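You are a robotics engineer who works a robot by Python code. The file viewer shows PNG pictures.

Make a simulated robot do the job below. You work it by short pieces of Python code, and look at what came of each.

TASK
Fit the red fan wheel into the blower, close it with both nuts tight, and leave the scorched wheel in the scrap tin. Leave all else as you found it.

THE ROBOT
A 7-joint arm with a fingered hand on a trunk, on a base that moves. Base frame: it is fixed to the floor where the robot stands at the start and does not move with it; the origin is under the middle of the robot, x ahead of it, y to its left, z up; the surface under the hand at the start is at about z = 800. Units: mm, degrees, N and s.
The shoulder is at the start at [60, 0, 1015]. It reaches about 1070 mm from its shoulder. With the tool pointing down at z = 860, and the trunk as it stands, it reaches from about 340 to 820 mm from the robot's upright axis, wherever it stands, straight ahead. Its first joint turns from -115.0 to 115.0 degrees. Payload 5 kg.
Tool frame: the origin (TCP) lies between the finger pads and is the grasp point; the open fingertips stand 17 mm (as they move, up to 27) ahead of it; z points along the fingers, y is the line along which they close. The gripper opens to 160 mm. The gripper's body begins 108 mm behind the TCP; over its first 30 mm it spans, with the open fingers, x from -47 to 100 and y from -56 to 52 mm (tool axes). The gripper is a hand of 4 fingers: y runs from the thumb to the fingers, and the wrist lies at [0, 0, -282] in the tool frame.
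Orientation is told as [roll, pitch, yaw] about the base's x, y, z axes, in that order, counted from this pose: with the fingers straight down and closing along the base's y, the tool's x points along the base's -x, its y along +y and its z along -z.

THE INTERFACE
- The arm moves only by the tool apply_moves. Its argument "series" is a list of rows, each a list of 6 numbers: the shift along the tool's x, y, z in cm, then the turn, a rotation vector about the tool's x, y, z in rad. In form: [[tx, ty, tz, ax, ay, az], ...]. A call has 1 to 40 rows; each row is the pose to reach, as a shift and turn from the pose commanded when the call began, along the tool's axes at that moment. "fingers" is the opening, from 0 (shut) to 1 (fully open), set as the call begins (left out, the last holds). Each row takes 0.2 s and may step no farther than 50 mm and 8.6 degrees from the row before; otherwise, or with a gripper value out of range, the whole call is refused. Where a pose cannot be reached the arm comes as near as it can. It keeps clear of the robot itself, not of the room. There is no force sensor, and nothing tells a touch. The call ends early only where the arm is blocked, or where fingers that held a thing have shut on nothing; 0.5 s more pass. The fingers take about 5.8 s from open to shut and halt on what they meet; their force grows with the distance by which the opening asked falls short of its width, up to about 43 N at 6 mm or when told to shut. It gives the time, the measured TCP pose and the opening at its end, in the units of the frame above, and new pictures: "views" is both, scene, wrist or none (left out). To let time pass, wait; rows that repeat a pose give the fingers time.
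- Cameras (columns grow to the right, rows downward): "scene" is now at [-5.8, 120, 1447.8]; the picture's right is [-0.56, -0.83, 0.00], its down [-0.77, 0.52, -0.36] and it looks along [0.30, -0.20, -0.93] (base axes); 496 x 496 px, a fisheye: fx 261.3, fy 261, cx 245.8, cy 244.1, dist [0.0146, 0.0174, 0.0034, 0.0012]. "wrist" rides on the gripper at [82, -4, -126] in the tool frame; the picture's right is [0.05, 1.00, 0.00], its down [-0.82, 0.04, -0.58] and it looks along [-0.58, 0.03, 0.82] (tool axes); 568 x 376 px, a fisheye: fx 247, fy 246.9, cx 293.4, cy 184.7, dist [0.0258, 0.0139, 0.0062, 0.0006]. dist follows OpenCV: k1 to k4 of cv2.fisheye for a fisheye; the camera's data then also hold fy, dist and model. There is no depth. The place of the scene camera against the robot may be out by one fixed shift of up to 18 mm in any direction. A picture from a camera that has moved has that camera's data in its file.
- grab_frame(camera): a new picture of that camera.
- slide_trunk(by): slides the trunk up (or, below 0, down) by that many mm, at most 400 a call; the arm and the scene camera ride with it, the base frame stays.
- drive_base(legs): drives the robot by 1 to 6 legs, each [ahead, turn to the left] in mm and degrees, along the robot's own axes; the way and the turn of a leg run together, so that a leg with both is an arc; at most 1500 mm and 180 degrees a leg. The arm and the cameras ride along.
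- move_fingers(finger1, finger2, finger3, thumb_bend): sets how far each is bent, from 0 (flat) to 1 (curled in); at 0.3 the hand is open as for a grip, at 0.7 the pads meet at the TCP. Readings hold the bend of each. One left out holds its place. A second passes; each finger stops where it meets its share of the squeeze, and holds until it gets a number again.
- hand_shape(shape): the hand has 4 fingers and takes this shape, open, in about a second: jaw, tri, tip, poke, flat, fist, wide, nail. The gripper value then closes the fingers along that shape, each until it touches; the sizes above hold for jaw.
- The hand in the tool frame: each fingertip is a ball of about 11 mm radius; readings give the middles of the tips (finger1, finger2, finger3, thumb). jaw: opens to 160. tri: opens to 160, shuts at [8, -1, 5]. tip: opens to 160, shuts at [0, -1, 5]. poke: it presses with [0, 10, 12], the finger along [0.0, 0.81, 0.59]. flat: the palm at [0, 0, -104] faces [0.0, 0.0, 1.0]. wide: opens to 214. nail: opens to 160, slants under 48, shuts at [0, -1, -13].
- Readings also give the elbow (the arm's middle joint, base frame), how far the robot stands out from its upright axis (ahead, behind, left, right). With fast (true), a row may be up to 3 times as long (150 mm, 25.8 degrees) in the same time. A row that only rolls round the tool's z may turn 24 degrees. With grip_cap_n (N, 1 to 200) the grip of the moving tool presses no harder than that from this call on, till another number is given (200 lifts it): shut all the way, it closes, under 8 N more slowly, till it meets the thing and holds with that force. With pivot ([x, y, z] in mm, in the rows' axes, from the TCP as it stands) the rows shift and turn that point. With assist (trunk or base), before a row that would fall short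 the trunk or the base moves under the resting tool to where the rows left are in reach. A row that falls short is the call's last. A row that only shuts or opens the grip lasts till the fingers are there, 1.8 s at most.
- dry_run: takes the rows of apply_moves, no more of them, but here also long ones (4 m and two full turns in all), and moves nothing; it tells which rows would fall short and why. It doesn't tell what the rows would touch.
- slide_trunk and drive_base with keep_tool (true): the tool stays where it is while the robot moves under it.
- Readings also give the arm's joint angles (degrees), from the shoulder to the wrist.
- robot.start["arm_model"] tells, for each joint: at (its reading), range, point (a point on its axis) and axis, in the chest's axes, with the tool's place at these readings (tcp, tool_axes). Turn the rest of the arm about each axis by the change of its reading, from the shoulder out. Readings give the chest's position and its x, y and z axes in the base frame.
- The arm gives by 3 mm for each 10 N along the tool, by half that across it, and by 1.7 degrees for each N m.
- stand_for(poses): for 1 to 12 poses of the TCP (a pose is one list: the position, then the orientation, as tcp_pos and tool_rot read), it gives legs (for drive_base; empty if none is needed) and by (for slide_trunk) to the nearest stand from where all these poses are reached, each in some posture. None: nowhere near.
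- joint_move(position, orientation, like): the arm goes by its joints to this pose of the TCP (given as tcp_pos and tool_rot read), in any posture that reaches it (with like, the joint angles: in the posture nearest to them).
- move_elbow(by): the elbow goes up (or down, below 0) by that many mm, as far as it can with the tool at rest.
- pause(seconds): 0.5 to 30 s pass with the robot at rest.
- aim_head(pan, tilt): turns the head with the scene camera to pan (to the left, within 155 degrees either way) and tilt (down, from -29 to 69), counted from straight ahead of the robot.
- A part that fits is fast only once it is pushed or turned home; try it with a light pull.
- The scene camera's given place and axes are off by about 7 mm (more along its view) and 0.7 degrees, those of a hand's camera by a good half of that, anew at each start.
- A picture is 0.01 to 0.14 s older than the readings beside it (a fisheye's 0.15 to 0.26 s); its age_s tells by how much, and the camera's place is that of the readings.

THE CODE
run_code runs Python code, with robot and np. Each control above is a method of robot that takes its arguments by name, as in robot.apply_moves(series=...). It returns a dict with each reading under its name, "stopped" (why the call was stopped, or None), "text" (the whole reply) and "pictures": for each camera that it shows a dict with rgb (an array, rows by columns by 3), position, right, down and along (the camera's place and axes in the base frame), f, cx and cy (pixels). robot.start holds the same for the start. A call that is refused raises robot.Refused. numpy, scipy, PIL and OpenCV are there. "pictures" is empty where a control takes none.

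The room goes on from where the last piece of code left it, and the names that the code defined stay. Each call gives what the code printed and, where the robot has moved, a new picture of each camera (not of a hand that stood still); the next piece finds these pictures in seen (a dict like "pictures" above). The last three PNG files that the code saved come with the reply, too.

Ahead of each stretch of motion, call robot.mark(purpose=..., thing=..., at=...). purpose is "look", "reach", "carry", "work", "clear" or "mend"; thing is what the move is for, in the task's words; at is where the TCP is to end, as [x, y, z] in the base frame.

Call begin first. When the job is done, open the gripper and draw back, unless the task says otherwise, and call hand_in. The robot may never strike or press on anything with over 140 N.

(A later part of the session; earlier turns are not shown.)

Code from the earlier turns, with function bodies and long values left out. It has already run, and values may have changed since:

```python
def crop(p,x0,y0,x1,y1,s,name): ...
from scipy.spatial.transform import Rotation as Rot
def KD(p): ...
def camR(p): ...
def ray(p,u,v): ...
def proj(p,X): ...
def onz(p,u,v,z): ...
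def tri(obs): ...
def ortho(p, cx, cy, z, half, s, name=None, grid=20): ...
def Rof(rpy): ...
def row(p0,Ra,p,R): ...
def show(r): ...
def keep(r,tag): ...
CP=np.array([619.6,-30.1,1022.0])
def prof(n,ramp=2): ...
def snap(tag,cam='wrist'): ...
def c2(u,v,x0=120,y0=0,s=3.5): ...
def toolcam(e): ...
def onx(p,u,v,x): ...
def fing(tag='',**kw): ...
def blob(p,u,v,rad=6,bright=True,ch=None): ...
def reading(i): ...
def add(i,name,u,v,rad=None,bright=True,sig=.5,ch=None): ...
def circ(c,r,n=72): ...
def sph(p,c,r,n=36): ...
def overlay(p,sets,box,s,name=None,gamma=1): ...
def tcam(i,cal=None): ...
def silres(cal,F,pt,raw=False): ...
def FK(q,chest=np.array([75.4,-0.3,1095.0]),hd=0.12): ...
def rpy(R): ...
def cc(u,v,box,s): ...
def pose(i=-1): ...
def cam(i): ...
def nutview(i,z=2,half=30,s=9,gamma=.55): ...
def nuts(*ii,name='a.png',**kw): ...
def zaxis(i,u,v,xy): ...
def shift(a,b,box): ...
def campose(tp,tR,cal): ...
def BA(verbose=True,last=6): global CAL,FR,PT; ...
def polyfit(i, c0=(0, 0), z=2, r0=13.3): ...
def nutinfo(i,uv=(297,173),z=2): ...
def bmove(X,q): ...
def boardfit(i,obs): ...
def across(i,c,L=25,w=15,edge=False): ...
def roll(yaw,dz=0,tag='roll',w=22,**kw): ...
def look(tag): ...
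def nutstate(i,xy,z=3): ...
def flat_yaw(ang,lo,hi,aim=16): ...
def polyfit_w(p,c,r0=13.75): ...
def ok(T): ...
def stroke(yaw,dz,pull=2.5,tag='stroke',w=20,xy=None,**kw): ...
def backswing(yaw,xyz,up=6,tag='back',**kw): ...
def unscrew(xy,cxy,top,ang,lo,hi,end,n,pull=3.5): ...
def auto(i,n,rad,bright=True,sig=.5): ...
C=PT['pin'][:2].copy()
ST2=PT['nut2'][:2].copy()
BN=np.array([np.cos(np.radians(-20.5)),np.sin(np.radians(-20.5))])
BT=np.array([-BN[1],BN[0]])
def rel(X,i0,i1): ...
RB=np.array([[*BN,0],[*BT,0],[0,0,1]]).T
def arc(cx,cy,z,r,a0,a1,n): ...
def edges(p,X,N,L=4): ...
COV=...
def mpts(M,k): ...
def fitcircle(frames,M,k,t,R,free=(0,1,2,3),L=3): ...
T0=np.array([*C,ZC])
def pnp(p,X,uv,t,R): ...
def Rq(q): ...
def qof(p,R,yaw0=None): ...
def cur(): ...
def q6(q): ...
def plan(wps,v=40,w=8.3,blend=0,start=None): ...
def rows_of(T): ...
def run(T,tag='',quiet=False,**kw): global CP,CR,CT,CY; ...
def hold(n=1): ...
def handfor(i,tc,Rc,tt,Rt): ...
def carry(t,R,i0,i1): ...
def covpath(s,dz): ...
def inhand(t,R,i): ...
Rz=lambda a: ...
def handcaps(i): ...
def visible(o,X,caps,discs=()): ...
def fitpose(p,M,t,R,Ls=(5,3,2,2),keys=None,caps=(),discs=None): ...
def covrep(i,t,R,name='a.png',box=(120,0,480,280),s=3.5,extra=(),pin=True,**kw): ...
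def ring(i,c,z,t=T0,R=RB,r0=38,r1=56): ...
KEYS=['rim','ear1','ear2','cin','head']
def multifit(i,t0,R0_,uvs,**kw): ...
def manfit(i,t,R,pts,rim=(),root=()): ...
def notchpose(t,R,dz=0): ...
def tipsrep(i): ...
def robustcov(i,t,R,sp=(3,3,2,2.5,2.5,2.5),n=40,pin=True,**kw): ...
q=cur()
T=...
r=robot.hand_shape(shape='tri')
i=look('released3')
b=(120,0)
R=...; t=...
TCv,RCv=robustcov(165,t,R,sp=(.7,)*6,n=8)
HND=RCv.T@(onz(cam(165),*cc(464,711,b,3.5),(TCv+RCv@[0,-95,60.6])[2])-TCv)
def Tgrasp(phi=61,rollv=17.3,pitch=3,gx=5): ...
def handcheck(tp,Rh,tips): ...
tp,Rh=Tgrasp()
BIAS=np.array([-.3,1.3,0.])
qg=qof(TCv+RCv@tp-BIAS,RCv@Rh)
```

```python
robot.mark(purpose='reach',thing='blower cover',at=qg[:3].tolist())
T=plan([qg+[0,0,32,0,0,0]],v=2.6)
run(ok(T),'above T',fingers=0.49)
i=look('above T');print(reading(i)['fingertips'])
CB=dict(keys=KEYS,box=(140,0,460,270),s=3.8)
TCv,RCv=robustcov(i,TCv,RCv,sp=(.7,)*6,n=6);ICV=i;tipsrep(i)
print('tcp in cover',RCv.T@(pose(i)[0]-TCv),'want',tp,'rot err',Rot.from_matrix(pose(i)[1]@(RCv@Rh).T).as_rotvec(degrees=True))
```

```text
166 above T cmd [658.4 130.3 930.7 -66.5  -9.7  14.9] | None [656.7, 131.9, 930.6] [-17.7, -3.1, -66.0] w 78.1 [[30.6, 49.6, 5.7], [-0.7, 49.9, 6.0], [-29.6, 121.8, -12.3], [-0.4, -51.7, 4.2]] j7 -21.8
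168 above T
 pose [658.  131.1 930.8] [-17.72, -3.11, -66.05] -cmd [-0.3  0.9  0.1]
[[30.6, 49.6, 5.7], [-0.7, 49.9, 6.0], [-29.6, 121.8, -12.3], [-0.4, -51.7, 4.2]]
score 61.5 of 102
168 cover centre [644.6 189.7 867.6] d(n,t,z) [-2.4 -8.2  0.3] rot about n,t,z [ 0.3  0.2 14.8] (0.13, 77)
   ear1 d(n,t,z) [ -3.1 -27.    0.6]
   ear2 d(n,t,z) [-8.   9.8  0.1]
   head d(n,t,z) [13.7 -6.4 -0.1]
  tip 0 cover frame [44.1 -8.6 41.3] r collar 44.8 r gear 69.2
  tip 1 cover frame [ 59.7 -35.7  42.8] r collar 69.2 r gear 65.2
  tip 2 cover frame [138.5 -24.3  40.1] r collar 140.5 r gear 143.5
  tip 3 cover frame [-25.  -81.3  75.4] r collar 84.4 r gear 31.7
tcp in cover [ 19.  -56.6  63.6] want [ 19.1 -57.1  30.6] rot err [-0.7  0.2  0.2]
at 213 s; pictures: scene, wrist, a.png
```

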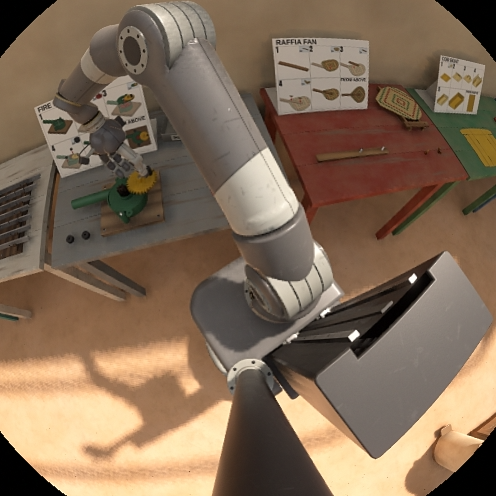

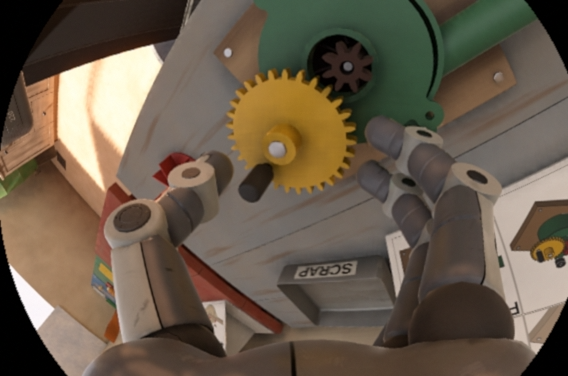

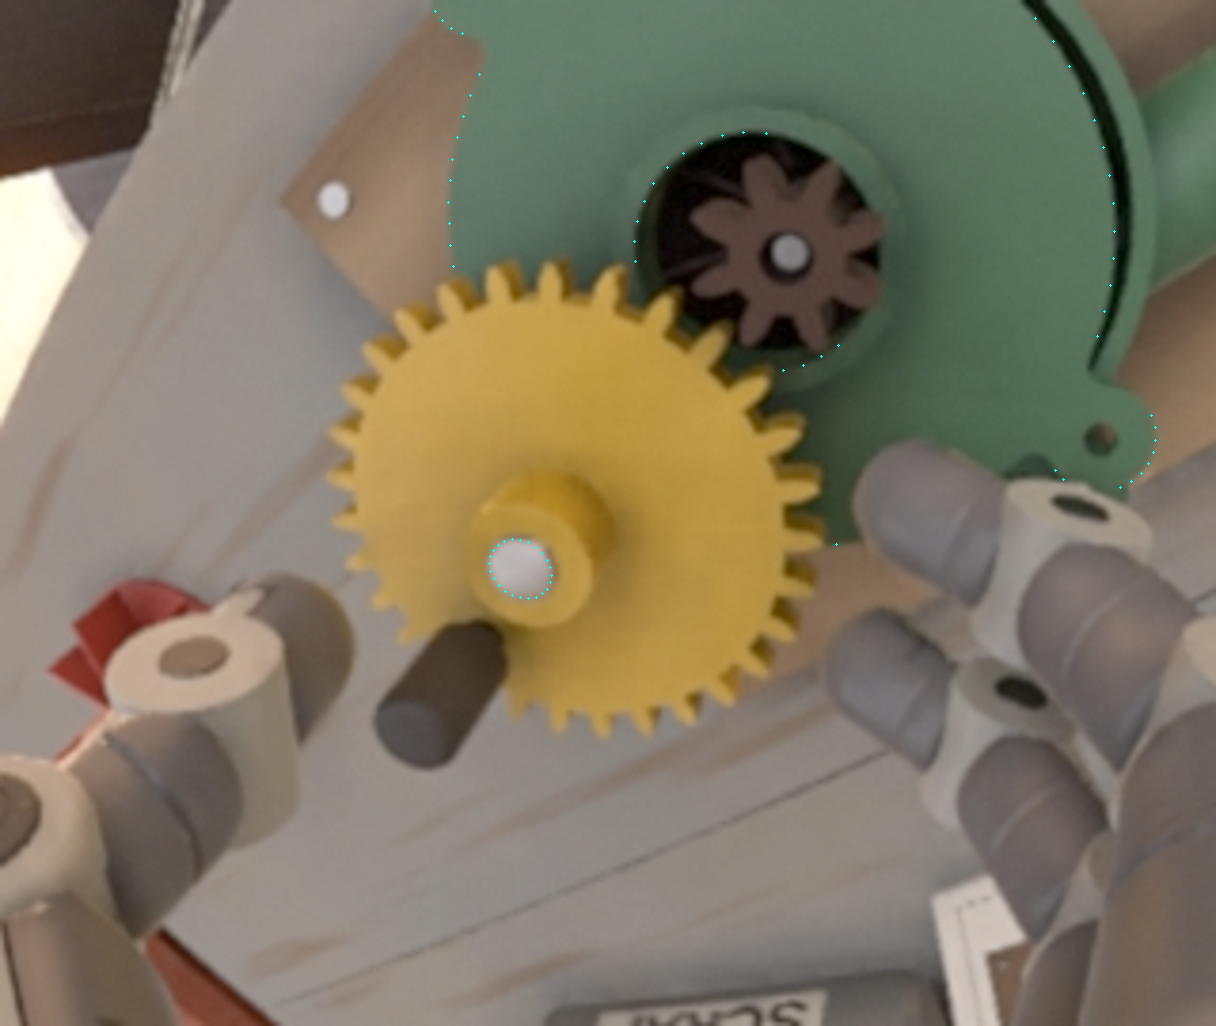

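```python
q=cur()
run(plan([q+[0,-.4,-31,0,0,0]],v=12),'at T')
q=cur()
run([q+[0,0,dz,0,0,0] for dz in (-.7,-1.5,-2.3,-2.8,-2.9,-3)],'grip T',fingers=0.25,grip_cap_n=32)
i=look('T gripped');print(reading(i)['fingertips'])
TCv,RCv=robustcov(i,TCv,RCv,sp=(2,2,1,1.5,1.5,2),n=25);ICV=i;tipsrep(i);print(inhand(TCv,RCv,i))
```

```text
169 at T cmd [658.4 129.9 899.7 -66.5  -9.7  14.9] | None [657.7, 131.3, 901.6] [-17.5, -3.1, -66.1] w 77.8 [[30.1, 49.2, 6.6], [-0.7, 49.9, 6.0], [-29.6, 121.8, -12.3], [-0.4, -51.7, 4.2]] j7 -18.8
170 grip T cmd [658.4 129.9 896.7 -66.5  -9.7  14.9] | None [658.9, 131.4, 897.3] [-18.1, -2.8, -66.0] w 46.7 [[30.0, 25.6, 3.8], [0.2, 32.6, 3.5], [-30.2, 101.0, 1.7], [-0.4, -34.5, 2.3]] j7 -19.2
172 T gripped
 pose [658.2 130.8 897.4] [-18.09, -2.75, -66.11] -cmd [-0.1  1.   0.7]
[[30.0, 25.6, 3.8], [0.2, 32.6, 3.5], [-29.4, 95.1, 3.8], [-0.4, -34.5, 2.3]]
score 22.5 of 92
172 cover centre [644.8 193.9 868.2] d(n,t,z) [-3.6 -4.2  0.9] rot about n,t,z [ 4.4 -3.2 17. ] (0.17, 33)
   ear1 d(n,t,z) [ -4.  -25.8  -3.1]
   ear2 d(n,t,z) [-10.6  16.1   6.6]
   head d(n,t,z) [12.8 -5.  -3.5]
  tip 0 cover frame [ 25.4 -24.3  16.2] r collar 34.6 r gear 45.4
  tip 1 cover frame [ 45.1 -47.7  16. ] r collar 65.1 r gear 47.2
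  tip 2 cover frame [110.4 -49.   -6.6] r collar 120.5 r gear 111.1
  tip 3 cover frame [ -9.8 -74.8  43.6] r collar 74.7 r gear 16.2
(array([64.5, 20.7, 20.7]), array([-21.8,   9.9,  26.4]))
at 217 s; pictures: scene, wrist, a.png
```

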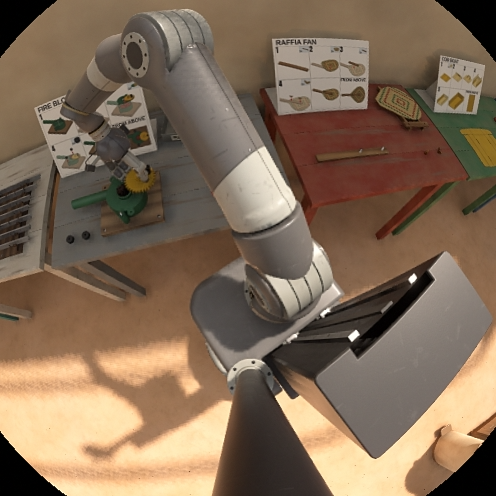

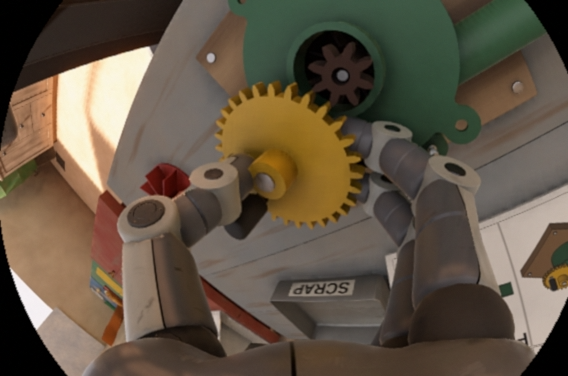

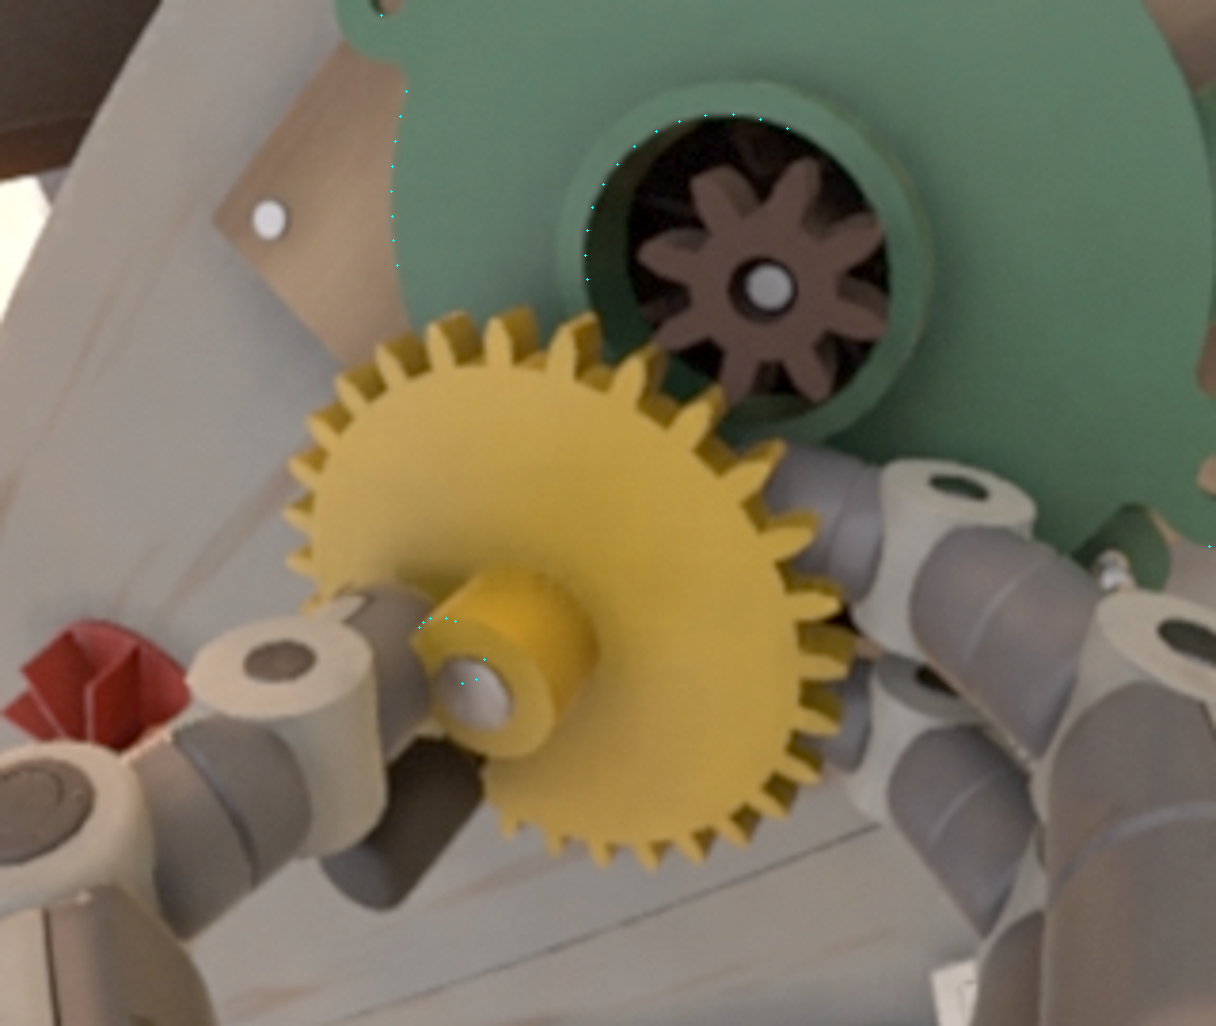

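```python
b=(140,0)
t,R=manfit(172,TCv+[0,0,8],RCv,{'ear2':(461,124.5),'cin':cc(737,266,b,3.8),'head':cc(474,694,b,3.8)},rim=[cc(*q,b,3.8) for q in [(392,200),(403,90),(1145,5),(1205,150),(1208,300)]],root=[cc(*q,b,3.8) for q in [(466,366),(598,385),(750,518),(800,640),(330,470)]])
CB=dict(keys=KEYS,box=(170,0,500,260),s=3.8)
TCv,RCv=robustcov(172,t,R,sp=(.7,)*6,n=12);ICV=172;tipsrep(172);print(inhand(TCv,RCv,172))
def lowrep():
    rimb=(circ([0,-.5,-3.3],63.3,24)@RCv.T+TCv);print('rim bottom z',rimb[:,2].round(1))
    for z in (-3.3,12.6):
        col=(circ([0,-.7,z],21.5,12)@RCv.T+TCv);print('collar z',col[:,2].round(1),'radius',np.hypot(*(col[:,:2]-C).T).round(1))
lowrep()
```

```text
[ 0.3 -0.1 -1.6  2.1  0.4 -0.5 -0.2  0.5 -0.1 -0.2 -0.5 -0.9 -0.6 -1.2
 -0.7 -1.3]
score 64.0 of 109
172 cover centre [646.4 194.7 874.4] d(n,t,z) [-2.4 -2.9  7.1] rot about n,t,z [ 5.  -5.4 23. ] (0.11, 78)
   ear1 d(n,t,z) [ -1.2 -31.9  -0. ]
   ear2 d(n,t,z) [-13.5  23.8  15.7]
   head d(n,t,z) [18.8 -2.3  2.6]
  tip 0 cover frame [ 21.  -27.9   9.7] r collar 34.3 r gear 40.0
  tip 1 cover frame [ 38.  -53.3   9. ] r collar 64.9 r gear 39.0
  tip 2 cover frame [102.  -61.5 -15.9] r collar 118.8 r gear 102.0
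  tip 3 cover frame [-18.4 -74.2  38.8] r collar 75.8 r gear 22.1
(array([64.3, 20.5, 14.3]), array([-24.3,   8.7,  20.5]))
rim bottom z [878.  878.8 879.1 878.9 878.1 876.9 875.2 873.3 871.2 869.1 867.2 865.5
 864.1 863.3 863.  863.2 864.  865.2 866.9 868.8 870.9 873.  874.9 876.6]
collar z [873.4 873.8 873.4 872.5 871.1 869.7 868.7 868.3 868.6 869.6 871.  872.4] radius [18.5 17.6 18.1 19.5 21.5 23.2 24.5 25.  24.8 23.8 22.2 20.2]
collar z [889.2 889.6 889.2 888.2 886.9 885.5 884.5 884.1 884.4 885.4 886.8 888.1] radius [16.9 15.6 16.4 18.9 21.9 24.5 26.3 27.  26.6 25.1 22.6 19.7]
at 217 s; pictures: a.png
```

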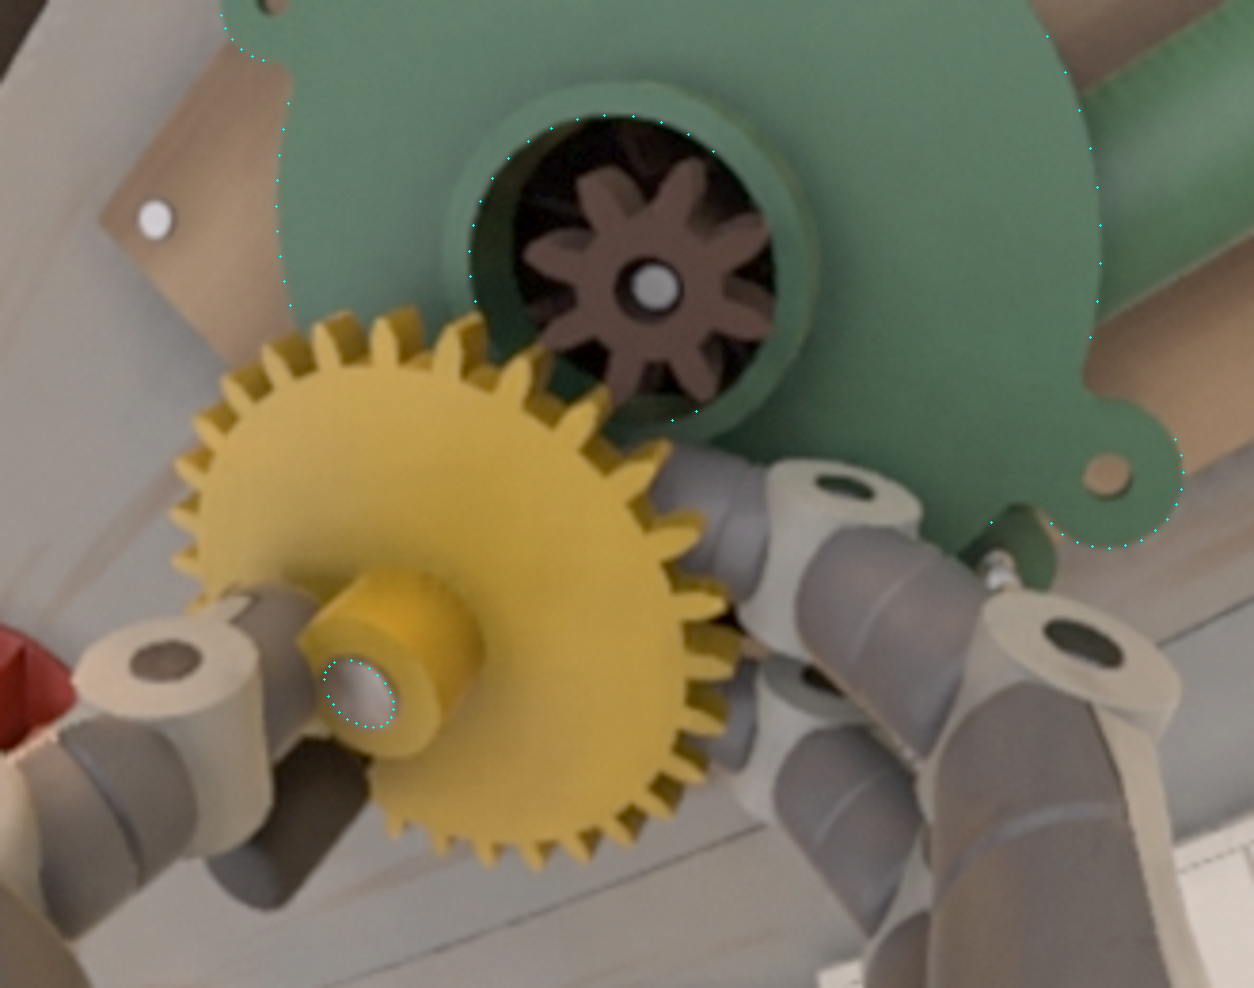

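```python
robot.mark(purpose='carry',thing='blower cover',at=[662,133,915])
fing('tuck3',finger3=0.58)
BIAS=np.array([-.3,1.1,0.])
def covq(n=0,t=0,z=0,yaw=0,tilt=(0,0),i=None):
    return handfor(ICV if i is None else i,TCv,RCv,T0+RB@[n,t,z],RB@Rot.from_rotvec([*tilt,0],degrees=True).as_matrix()@Rz(yaw))
T=plan([covq(-.5,-1.5,13,23),covq(0,-1,22,23)],v=5,w=3,blend=3);print(T[-1])
run(ok(T),'lift T')
i=look('lift5');print(reading(i)['fingertips'])
TCv,RCv=robustcov(i,*carry(TCv,RCv,ICV,i),sp=(1.5,)*6,n=15);ICV=i;tipsrep(i);print(inhand(TCv,RCv,i))
```

```text
173 tuck3 | None [655.7, 129.1, 898.2] [-18.4, -2.6, -65.9] w 52.9 [0.62, 0.59, 0.46, 0.59] [[29.5, 28.4, 2.8], [0.3, 33.3, 2.6], [-29.6, 56.7, 13.3], [-0.2, -31.9, 2.0]]
[664.  132.4 915.4 -66.6 -13.8  21.6]
174 lift T cmd [664.  132.4 915.4 -66.6 -13.8  21.6] | None [663.6, 133.8, 916.0] [-25.3, -4.2, -65.5] w 53.0 [[30.0, 29.8, 4.4], [0.0, 35.1, 2.1], [-29.9, 53.1, 12.7], [0.0, -29.2, 2.1]] j7 -27.0
176 lift5
 pose [663.5 133.3 914.7] [-25.33, -4.26, -65.48] -cmd [-0.5  0.9 -0.7]
[[30.0, 29.8, 4.4], [0.0, 35.1, 2.1], [-29.9, 53.1, 12.7], [0.0, -29.2, 2.1]]
score 76.0 of 115
176 cover centre [650.2 194.8 883.6] d(n,t,z) [ 1.2 -1.5 16.3] rot about n,t,z [-2.4 -3.2 26.9] (0.1, 91)
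   ear1 d(n,t,z) [  3.6 -35.6  12.5]
   ear2 d(n,t,z) [-12.5  29.8  18.7]
   head d(n,t,z) [26.5  6.5 19.5]
  tip 0 cover frame [ 21.7 -28.1   9.7] r collar 35.0 r gear 40.2
  tip 1 cover frame [ 36.6 -54.8   9.7] r collar 65.3 r gear 37.2
  tip 2 cover frame [ 56.7 -79.9  -7.6] r collar 97.4 r gear 59.5
  tip 3 cover frame [-18.1 -72.5  38.6] r collar 74.0 r gear 20.9
(array([63.6, 23.4, 18.1]), array([-26.4,   4.8,  17.7]))
at 220 s; pictures: scene, wrist, a.png
```

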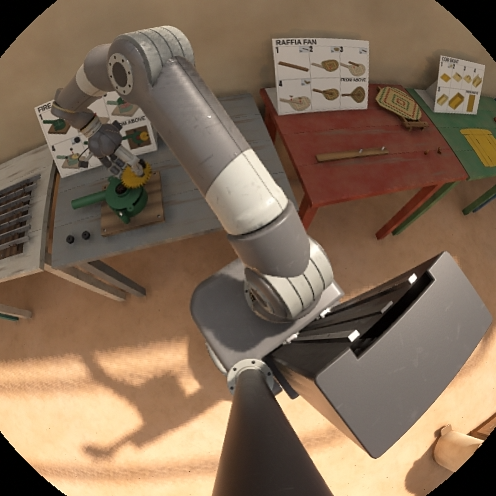

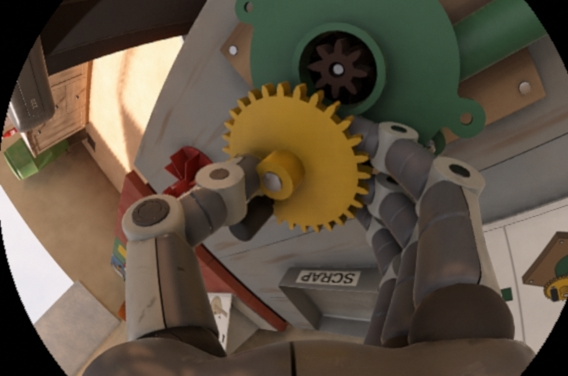

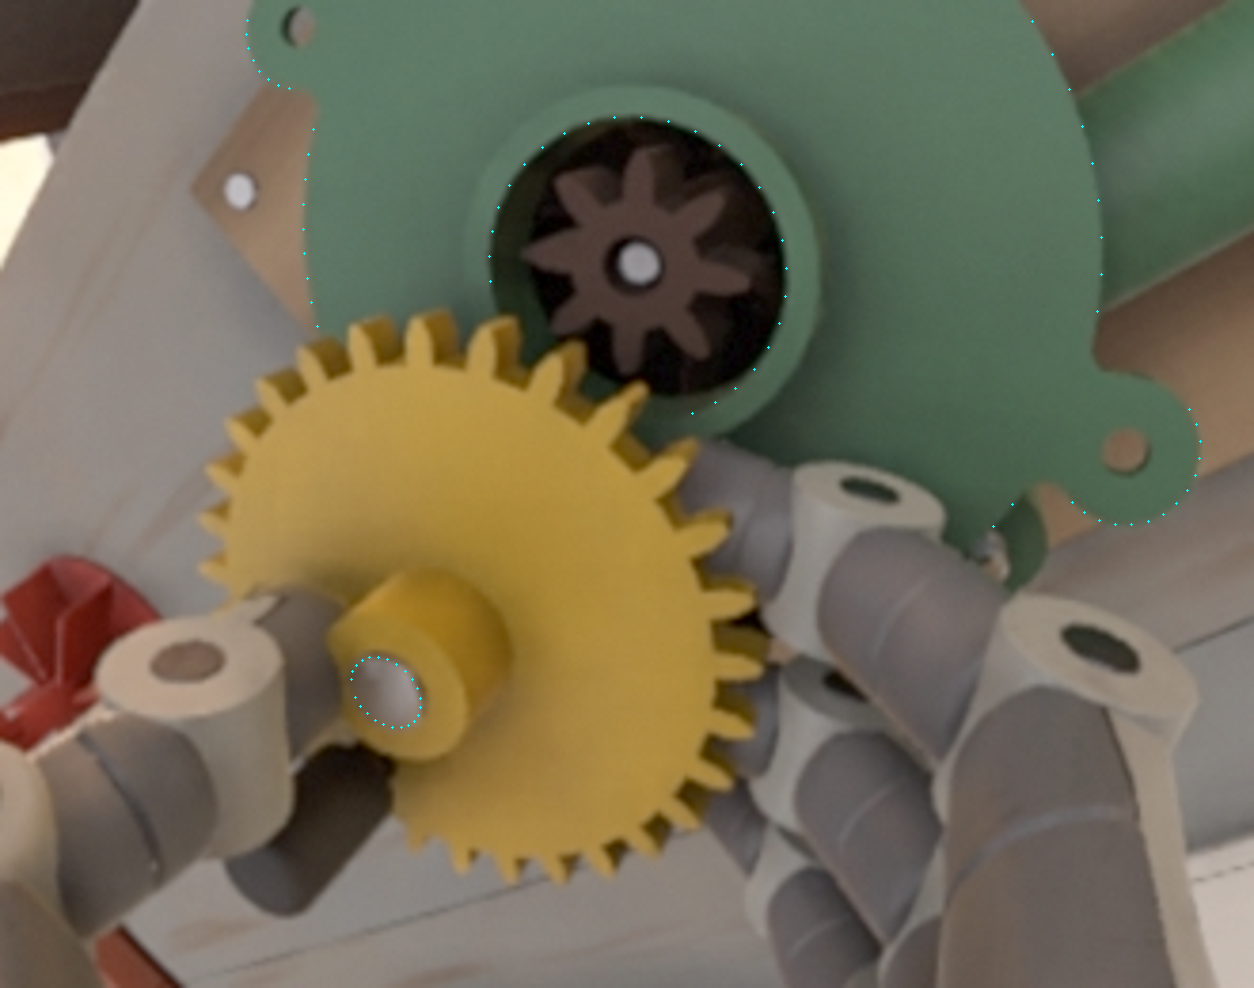

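```python
r=fing('tuck3',finger3=0.57);print(r['text'])
i=look('tucked');print(reading(i)['fingertips'],reading(i)['bend'])
TCv,RCv=robustcov(i,*carry(TCv,RCv,ICV,i),sp=(1.5,)*6,n=10);ICV=i;tipsrep(i);print(inhand(TCv,RCv,i))
```

```text
177 tuck3 | None [663.6, 133.7, 916.1] [-25.3, -4.2, -65.5] w 52.9 [0.6, 0.58, 0.53, 0.6] [[30.7, 32.3, 3.6], [0.0, 36.2, 2.3], [-29.8, 42.7, 8.1], [0.0, -29.6, 2.2]]
time: 221.2
tcp_pos: [663.6, 133.7, 916.1]
tool_rot: [-25.3, -4.2, -65.5]
grip_width: 52.9
shape: fingers
bend: [0.6, 0.58, 0.53, 0.6]
fingertips: [[30.7, 32.3, 3.6], [0.0, 36.2, 2.3], [-29.8, 42.7, 8.1], [0.0, -29.6, 2.2]]
joint angles: [-4.5, 47.4, 21.3, 75.5, -52.7, 103.9, -27.0]
elbow: [445.4, 39.0, 1328.4]
trunk travel left (down, up): [-704.0, 286.0]
robot x, y, heading: [76.6, 1.8, -0.1]
stands out: [751.0, 302.0, 345.0, 345.0]
chest position: [75.3, 0.6, 1095.8]
chest axes: [[1.0, 0.0022, -0.0003], [-0.0022, 1.0, -0.0002], [0.0003, 0.0002, 1.0]]
head pan, tilt: [-34.1, 68.8]
179 tucked
 pose [663.5 133.3 914.6] [-25.33, -4.26, -65.48] -cmd [-0.5  0.9 -0.8]
[[30.7, 32.3, 3.6], [-0.4, 37.2, 2.1], [-29.8, 42.7, 8.1], [0.0, -29.6, 2.2]] [0.6, 0.58, 0.53, 0.6]
score 81.8 of 119
179 cover centre [651.4 195.1 882.7] d(n,t,z) [ 2.1 -0.8 15.4] rot about n,t,z [-2.6 -3.7 27.2] (0.1, 92)
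   ear1 d(n,t,z) [  4.7 -35.2  11. ]
   ear2 d(n,t,z) [-11.7  30.9  18.3]
   head d(n,t,z) [27.4  7.4 19. ]
  tip 0 cover frame [ 22.7 -27.1   9.9] r collar 34.8 r gear 41.6
  tip 1 cover frame [ 37.1 -55.2   9.1] r collar 65.9 r gear 37.7
  tip 2 cover frame [ 48.2 -82.5   1.3] r collar 94.9 r gear 52.4
  tip 3 cover frame [-19.7 -73.   39.4] r collar 74.9 r gear 22.6
(array([63.5, 24.9, 18.4]), array([-26.8,   4.4,  17.5]))
at 222 s; pictures: scene, wrist, a.png
```

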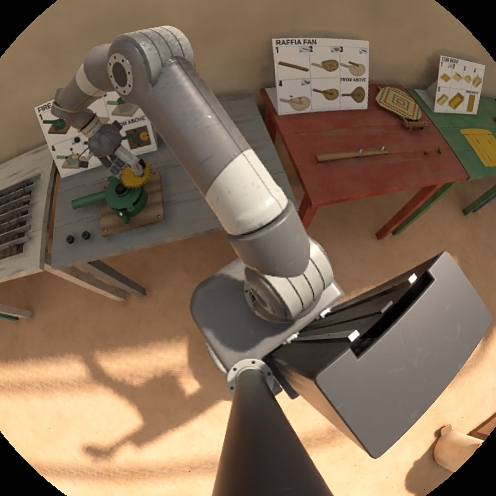

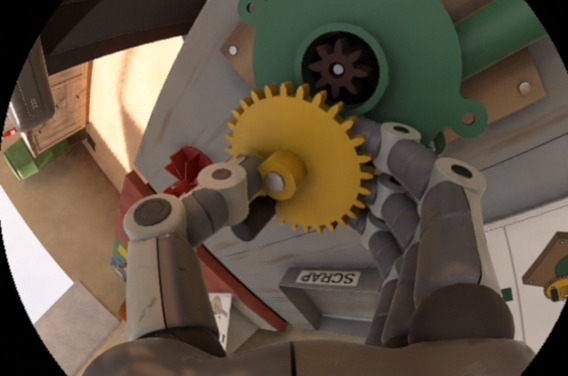

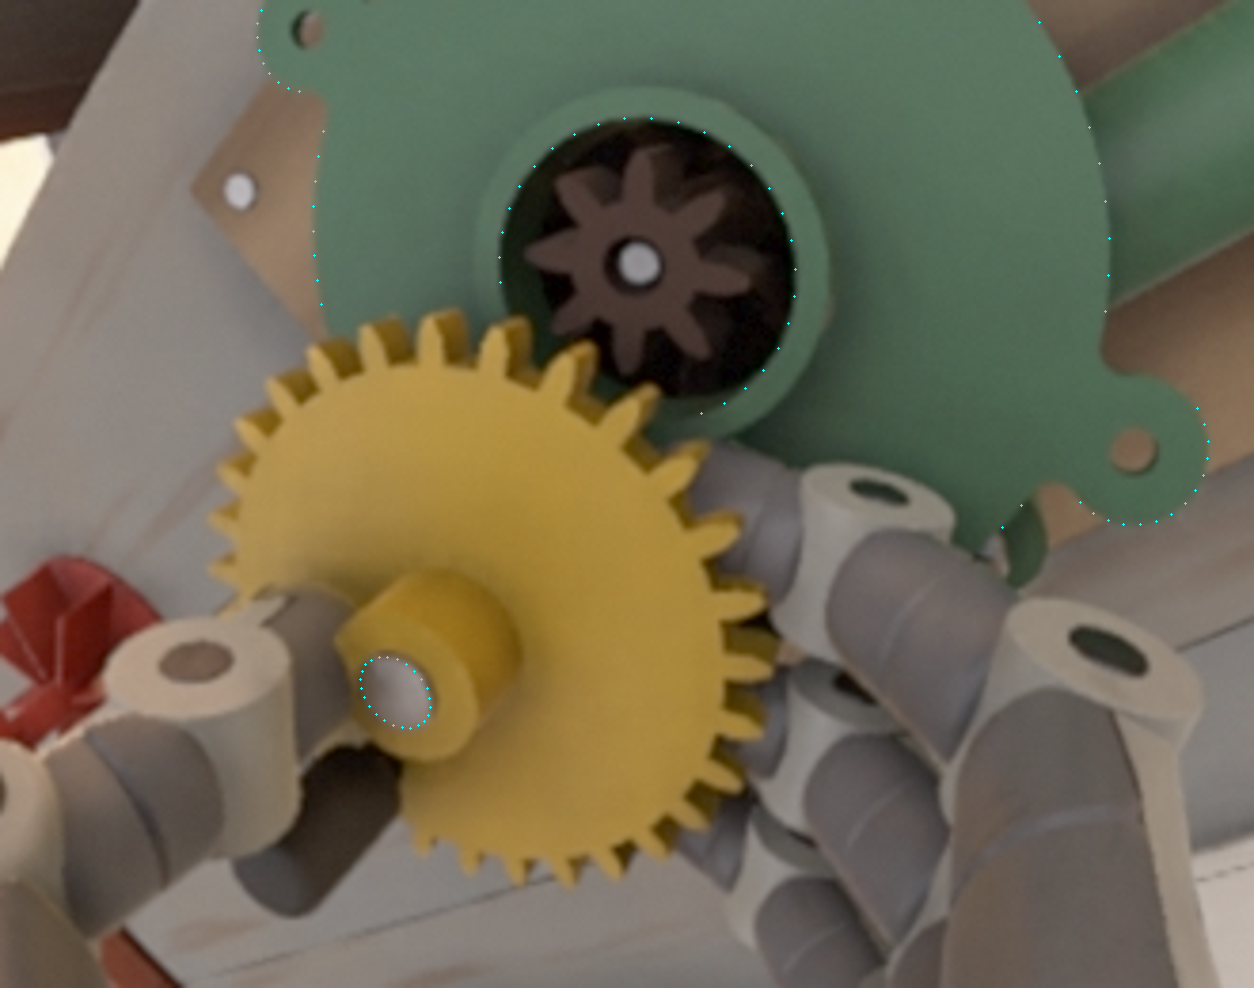

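```python
q=cur();d=np.array([640,-5,0])-np.r_[TCv[:2],0]
low=min((circ([0,-.5,-3.3],63.3,36)@RCv.T+TCv)[:,2].min(),(circ([*COV['ear1'][:2],-3.3],11,12)@RCv.T+TCv)[:,2].min())
f3=(pose(ICV)[0]+pose(ICV)[1]@reading(ICV)['fingertips'][2])[2]-10.3;print(low,f3)
up=q+[-1,0,34,0,0,0];over=q+np.r_[d[:2],32,0,0,0];dn=q+np.r_[d[:2],808-low,0,0,0]
robot.mark(purpose='carry',thing='blower cover',at=(dn[:3]-[0,0,12]).tolist())
T=plan([up,over,dn],v=20,blend=10)
run(ok(T),'carry cover')
i=look('cover over bench');print(reading(i)['fingertips'])
TCv,RCv=robustcov(i,*carry(TCv,RCv,ICV,i),sp=(1.5,)*6,n=10,pin=False);ICV=i;tipsrep(i);print(inhand(TCv,RCv,i));lowrep()
```

```text
874.2159131588395 881.0260986839326
180 carry cover cmd [652.6 -67.7 849.2 -66.6 -13.8  21.6] | None [651.0, -65.5, 849.3] [-25.5, -4.0, -65.5] w 52.9 [[30.7, 32.3, 3.6], [-0.4, 37.2, 2.1], [-29.8, 42.7, 8.1], [0.0, -29.6, 2.2]] j7 -33.4
182 cover over bench
 pose [652.3 -66.  849.8] [-25.32, -3.99, -65.53] -cmd [-0.3  1.7  0.6]
[[30.7, 32.3, 3.6], [-0.4, 37.2, 2.1], [-29.8, 42.7, 8.1], [0.0, -29.6, 2.2]]
score 77.5 of 118
182 cover centre [640.2  -4.  818.1] d(n,t,z) [  61.4 -191.2  -49.2] rot about n,t,z [-2.6 -3.6 27.2] (0.1, 91)
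   ear1 d(n,t,z) [  64.  -225.6  -53.5]
   ear2 d(n,t,z) [  47.6 -159.6  -46.4]
   head d(n,t,z) [  86.7 -183.   -45.7]
  tip 0 cover frame [ 22.7 -27.2   9.8] r collar 34.9 r gear 41.5
  tip 1 cover frame [ 37.  -55.2   8.9] r collar 65.9 r gear 37.6
  tip 2 cover frame [ 48.1 -82.5   1. ] r collar 94.9 r gear 52.3
  tip 3 cover frame [-19.8 -73.2  39.1] r collar 75.1 r gear 22.8
(array([63.5, 25. , 18.4]), array([-26.8,   4.1,  17.5]))
rim bottom z [817.9 816.9 815.7 814.4 813.2 812.1 811.1 810.4 810.1 810.  810.3 810.9
 811.7 812.8 814.  815.3 816.5 817.6 818.6 819.2 819.6 819.7 819.4 818.8]
collar z [815.9 815.1 814.3 813.6 813.2 813.3 813.8 814.6 815.4 816.1 816.5 816.4] radius [199.3 188.8 181.7 180.5 185.5 195.1 206.2 215.9 221.9 222.9 218.7 210.2]
collar z [831.8 831.  830.1 829.4 829.1 829.2 829.6 830.4 831.3 832.  832.3 832.3] radius [198.4 187.9 180.9 179.7 184.8 194.4 205.5 215.2 221.1 222.1 217.8 209.3]
at 226 s; pictures: scene, wrist, a.png
```

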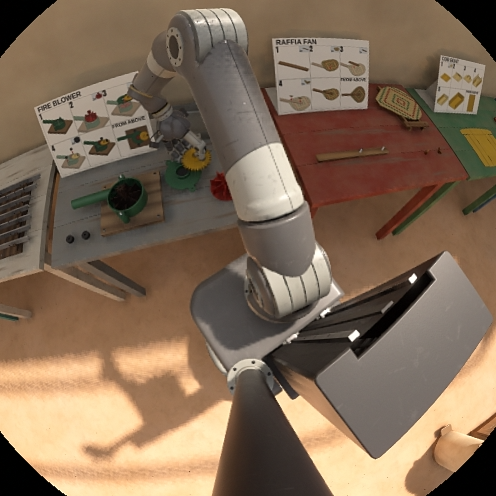

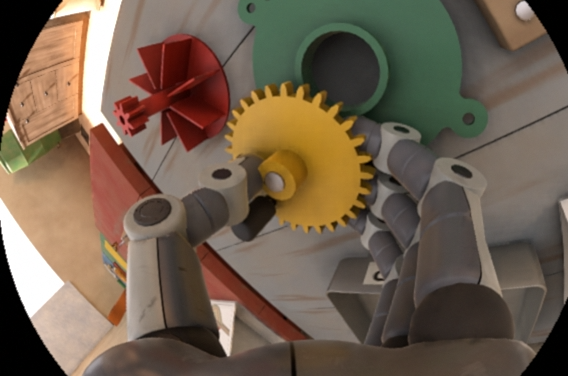

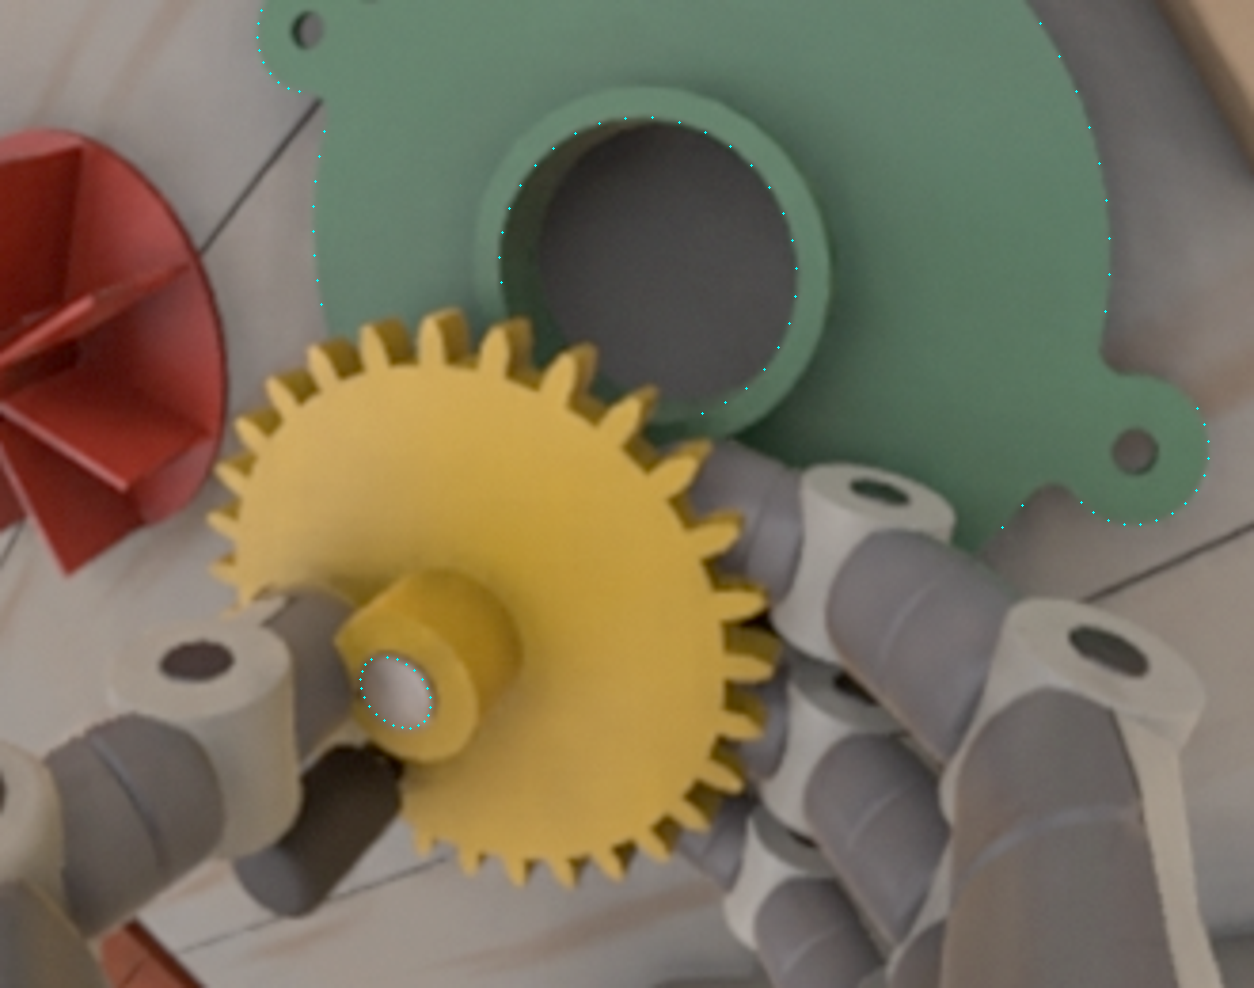

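```python
run(plan([cur()+[0,0,-15.5,0,0,0]],v=7),'cover down')
ud=np.array([np.cos(np.radians(47)),np.sin(np.radians(47))])
robot.mark(purpose='clear',thing='blower cover',at=(CP+np.r_[28*ud,0]).tolist())
fing('thumb off',thumb_bend=0.37)
run(plan([cur()+np.r_[28*ud,0,0,0,0]],v=8),'slide out')
i=look('slid out');print(reading(i)['fingertips'])
t=np.array([641,-3,803.8]);R=RB@Rz(27.2)
overlay(cam(i),[mpts(COV,k)[0]@R.T+t for k in COV],(120,0,480,280),3.5,'a.png',gamma=.7);
```

```text
183 cover down cmd [652.6 -67.7 833.7 -66.6 -13.8  21.6] | None [652.6, -67.1, 836.3] [-25.8, -3.4, -65.4] w 52.4 [[30.7, 32.3, 3.6], [-0.4, 37.2, 2.1], [-29.7, 41.2, 8.3], [-0.1, -28.5, 1.8]] j7 -32.9
184 thumb off | None [652.3, -66.0, 834.7] [-25.7, -3.4, -65.5] w 90.4 [0.61, 0.59, 0.56, 0.43] [[30.6, 30.1, 3.3], [-0.3, 34.6, 2.7], [-29.9, 38.5, 5.7], [0.0, -71.3, 4.4]]
185 slide out cmd [671.7 -47.3 833.7 -66.6 -13.8  21.6] | None [670.4, -46.1, 834.5] [-25.9, -3.6, -65.5] w 89.7 [[30.2, 27.3, 3.0], [-0.3, 34.6, 2.7], [-29.9, 38.5, 5.7], [0.5, -72.5, 3.7]] j7 -33.0
187 slid out
 pose [670.8 -46.3 834.2] [-25.68, -3.7, -65.39] -cmd [-0.9  1.   0.5]
[[30.2, 27.3, 3.0], [-0.3, 34.6, 2.7], [-29.9, 38.5, 5.7], [0.5, -72.5, 3.7]]
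at 231 s; pictures: scene, wrist, a.png
```

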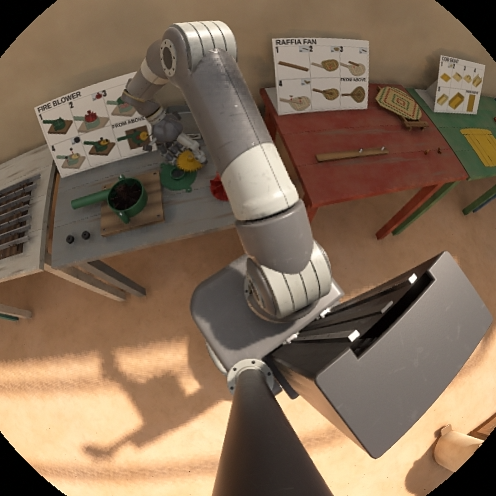

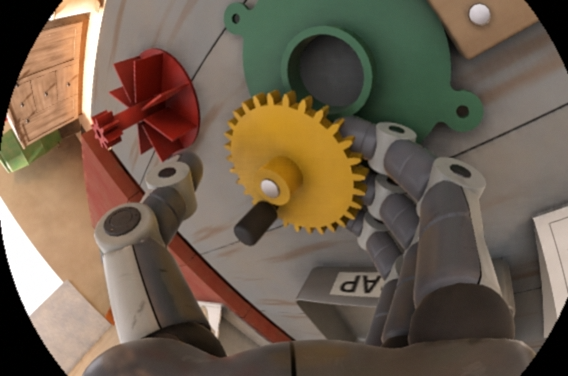

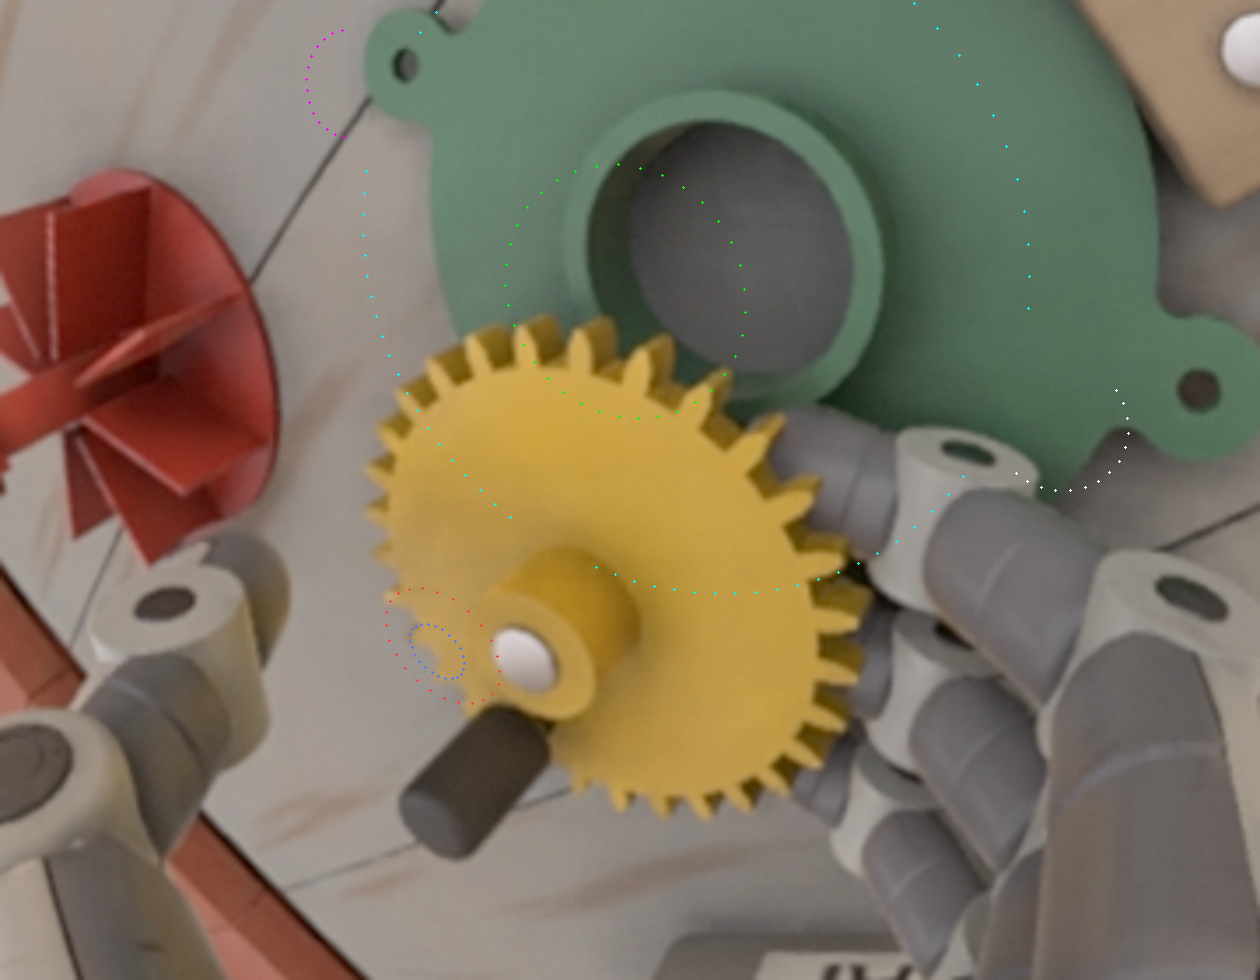

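```python
b=(120,0)
t,R=manfit(187,t+[18,18,0],R,{'ear1':cc(406,65,b,3.5),'ear2':cc(1199,390,b,3.5),'cin':cc(721,246,b,3.5),'head':cc(526,660,b,3.5)},rim=[cc(*q,b,3.5) for q in [(430,200),(1158,230),(1140,120)]])
TCv,RCv=robustcov(187,t,R,sp=(.7,)*6,n=8,pin=False);ICV=187;tipsrep(187)
for uv in [(1217,207),(1075,2),(1145,122)]: X=onz(cam(187),*cc(*uv,b,3.5),818.5);print(X,RB.T@(X-T0))
print('cover n,t',RB.T@(TCv-T0))
```

```text
[ 1.  -1.2  0.  -1.8  0.2  2.8 -0.7 -0.  -0.7 -0.2 -0.2]
score 78.8 of 118
187 cover centre [653.1  11.8 807.3] d(n,t,z) [  67.9 -171.8  -60. ] rot about n,t,z [ 1.8 -2.7 31.9] (0.15, 96)
   ear1 d(n,t,z) [  72.5 -211.8  -63.7]
   ear2 d(n,t,z) [  50.3 -135.8  -56. ]
   head d(n,t,z) [  99.2 -164.4  -61.2]
  tip 0 cover frame [ 22.5 -26.5   9.7] r collar 34.2 r gear 41.9
  tip 1 cover frame [ 36.  -54.8   8.5] r collar 65.0 r gear 36.6
  tip 2 cover frame [ 44.8 -83.4   6.1] r collar 94.1 r gear 49.7
  tip 3 cover frame [-56.7 -72.6  59.2] r collar 91.6 r gear 57.7
[704.4  59.5 818.5] [  99.2 -109.2  -48.8]
[674.8  69.4 818.5] [  68.1 -110.3  -48.8]
[690.5  62.1 818.5] [  85.3 -111.6  -48.8]
cover n,t [  67.9 -171.8  -60. ]
at 231 s; pictures: a.png
```

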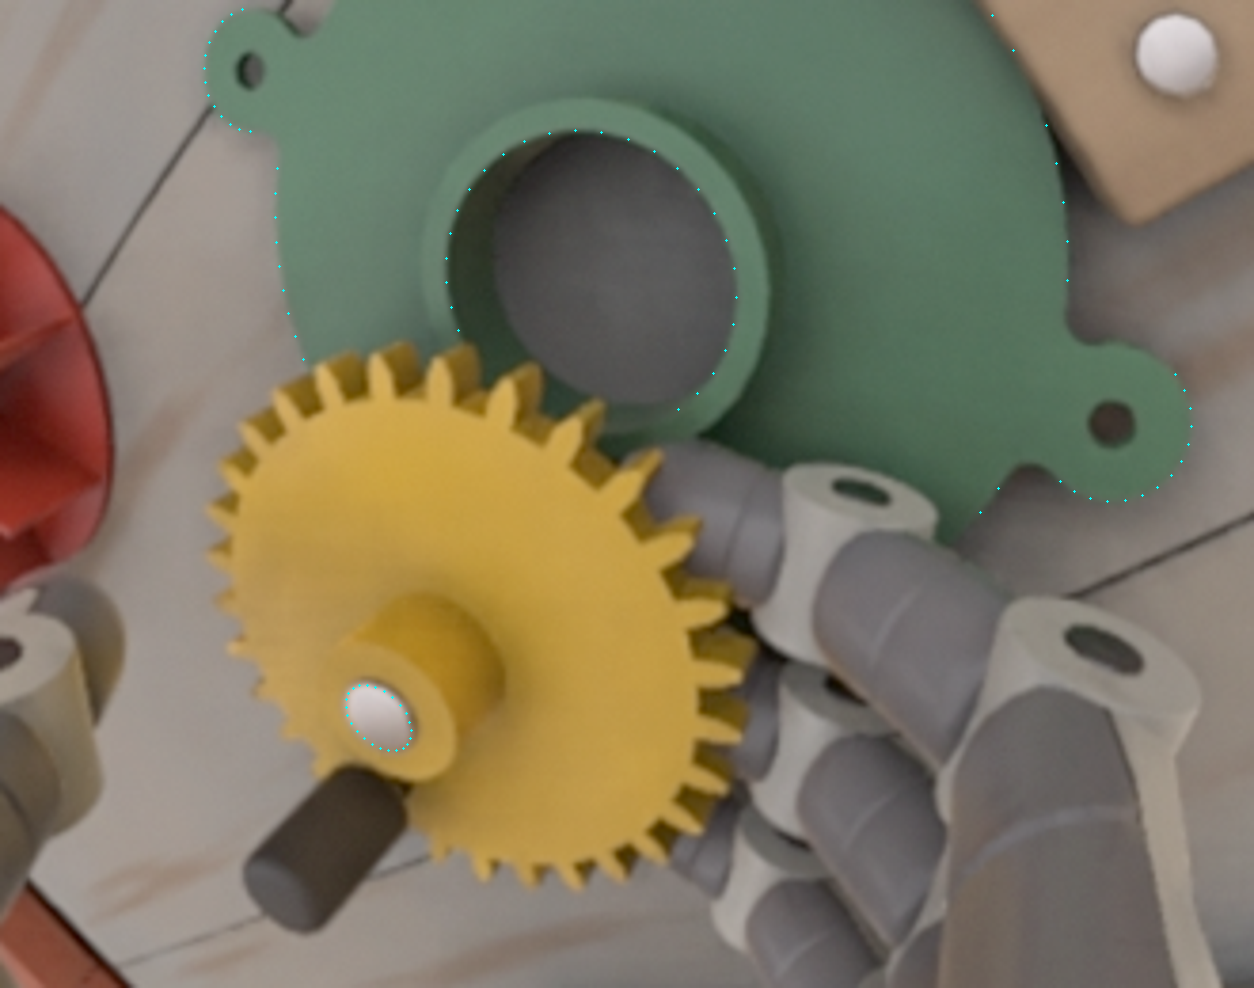

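```python
ud=.33*BN+.94*BT
robot.mark(purpose='clear',thing='blower cover',at=(CP+np.r_[29*ud,0]).tolist())
run(plan([cur()+np.r_[29*ud,-.5,0,0,0]],v=7),'slide out')
i=look('slid out2');print(reading(i)['fingertips'])
TCv,RCv=robustcov(i,TCv+np.r_[4*BN,-2],RB@Rz(33),sp=(4,3,1,1,1,3),n=30,pin=False,box=(120,0,480,280),s=3.5);ICV=i;tipsrep(i)
```

```text
188 slide out cmd [690.2 -25.1 833.2 -66.6 -13.8  21.6] | None [691.0, -25.3, 832.8] [-25.3, -3.9, -65.6] w 94.7 [[30.3, 28.9, 2.8], [-0.3, 34.6, 2.7], [-30.1, 39.2, 6.3], [0.3, -77.2, 4.2]] j7 -33.2
190 slid out2
 pose [690.4 -25.3 833.2] [-25.24, -3.93, -65.59] -cmd [ 0.2 -0.2  0.1]
[[30.3, 28.9, 2.8], [-0.3, 34.6, 2.7], [-30.1, 39.2, 6.3], [0.3, -77.2, 4.2]]
score 42.1 of 114
190 cover centre [660.2   7.8 804.4] d(n,t,z) [  76.  -173.1  -62.9] rot about n,t,z [-1.1 -1.9 33.5] (0.12, 53)
   ear1 d(n,t,z) [  81.3 -215.   -65.1]
   ear2 d(n,t,z) [  57.  -135.4  -61.4]
   head d(n,t,z) [ 108.7 -162.4  -61.2]
  tip 0 cover frame [41.  -5.8 10.7] r collar 41.3 r gear 69.5
  tip 1 cover frame [ 52.1 -34.8   9.4] r collar 62.3 r gear 58.7
  tip 2 cover frame [ 60.5 -63.7   5.2] r collar 87.4 r gear 60.6
  tip 3 cover frame [-47.2 -52.6  57.7] r collar 70.1 r gear 48.1
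at 233 s; pictures: scene, wrist, a.png
```

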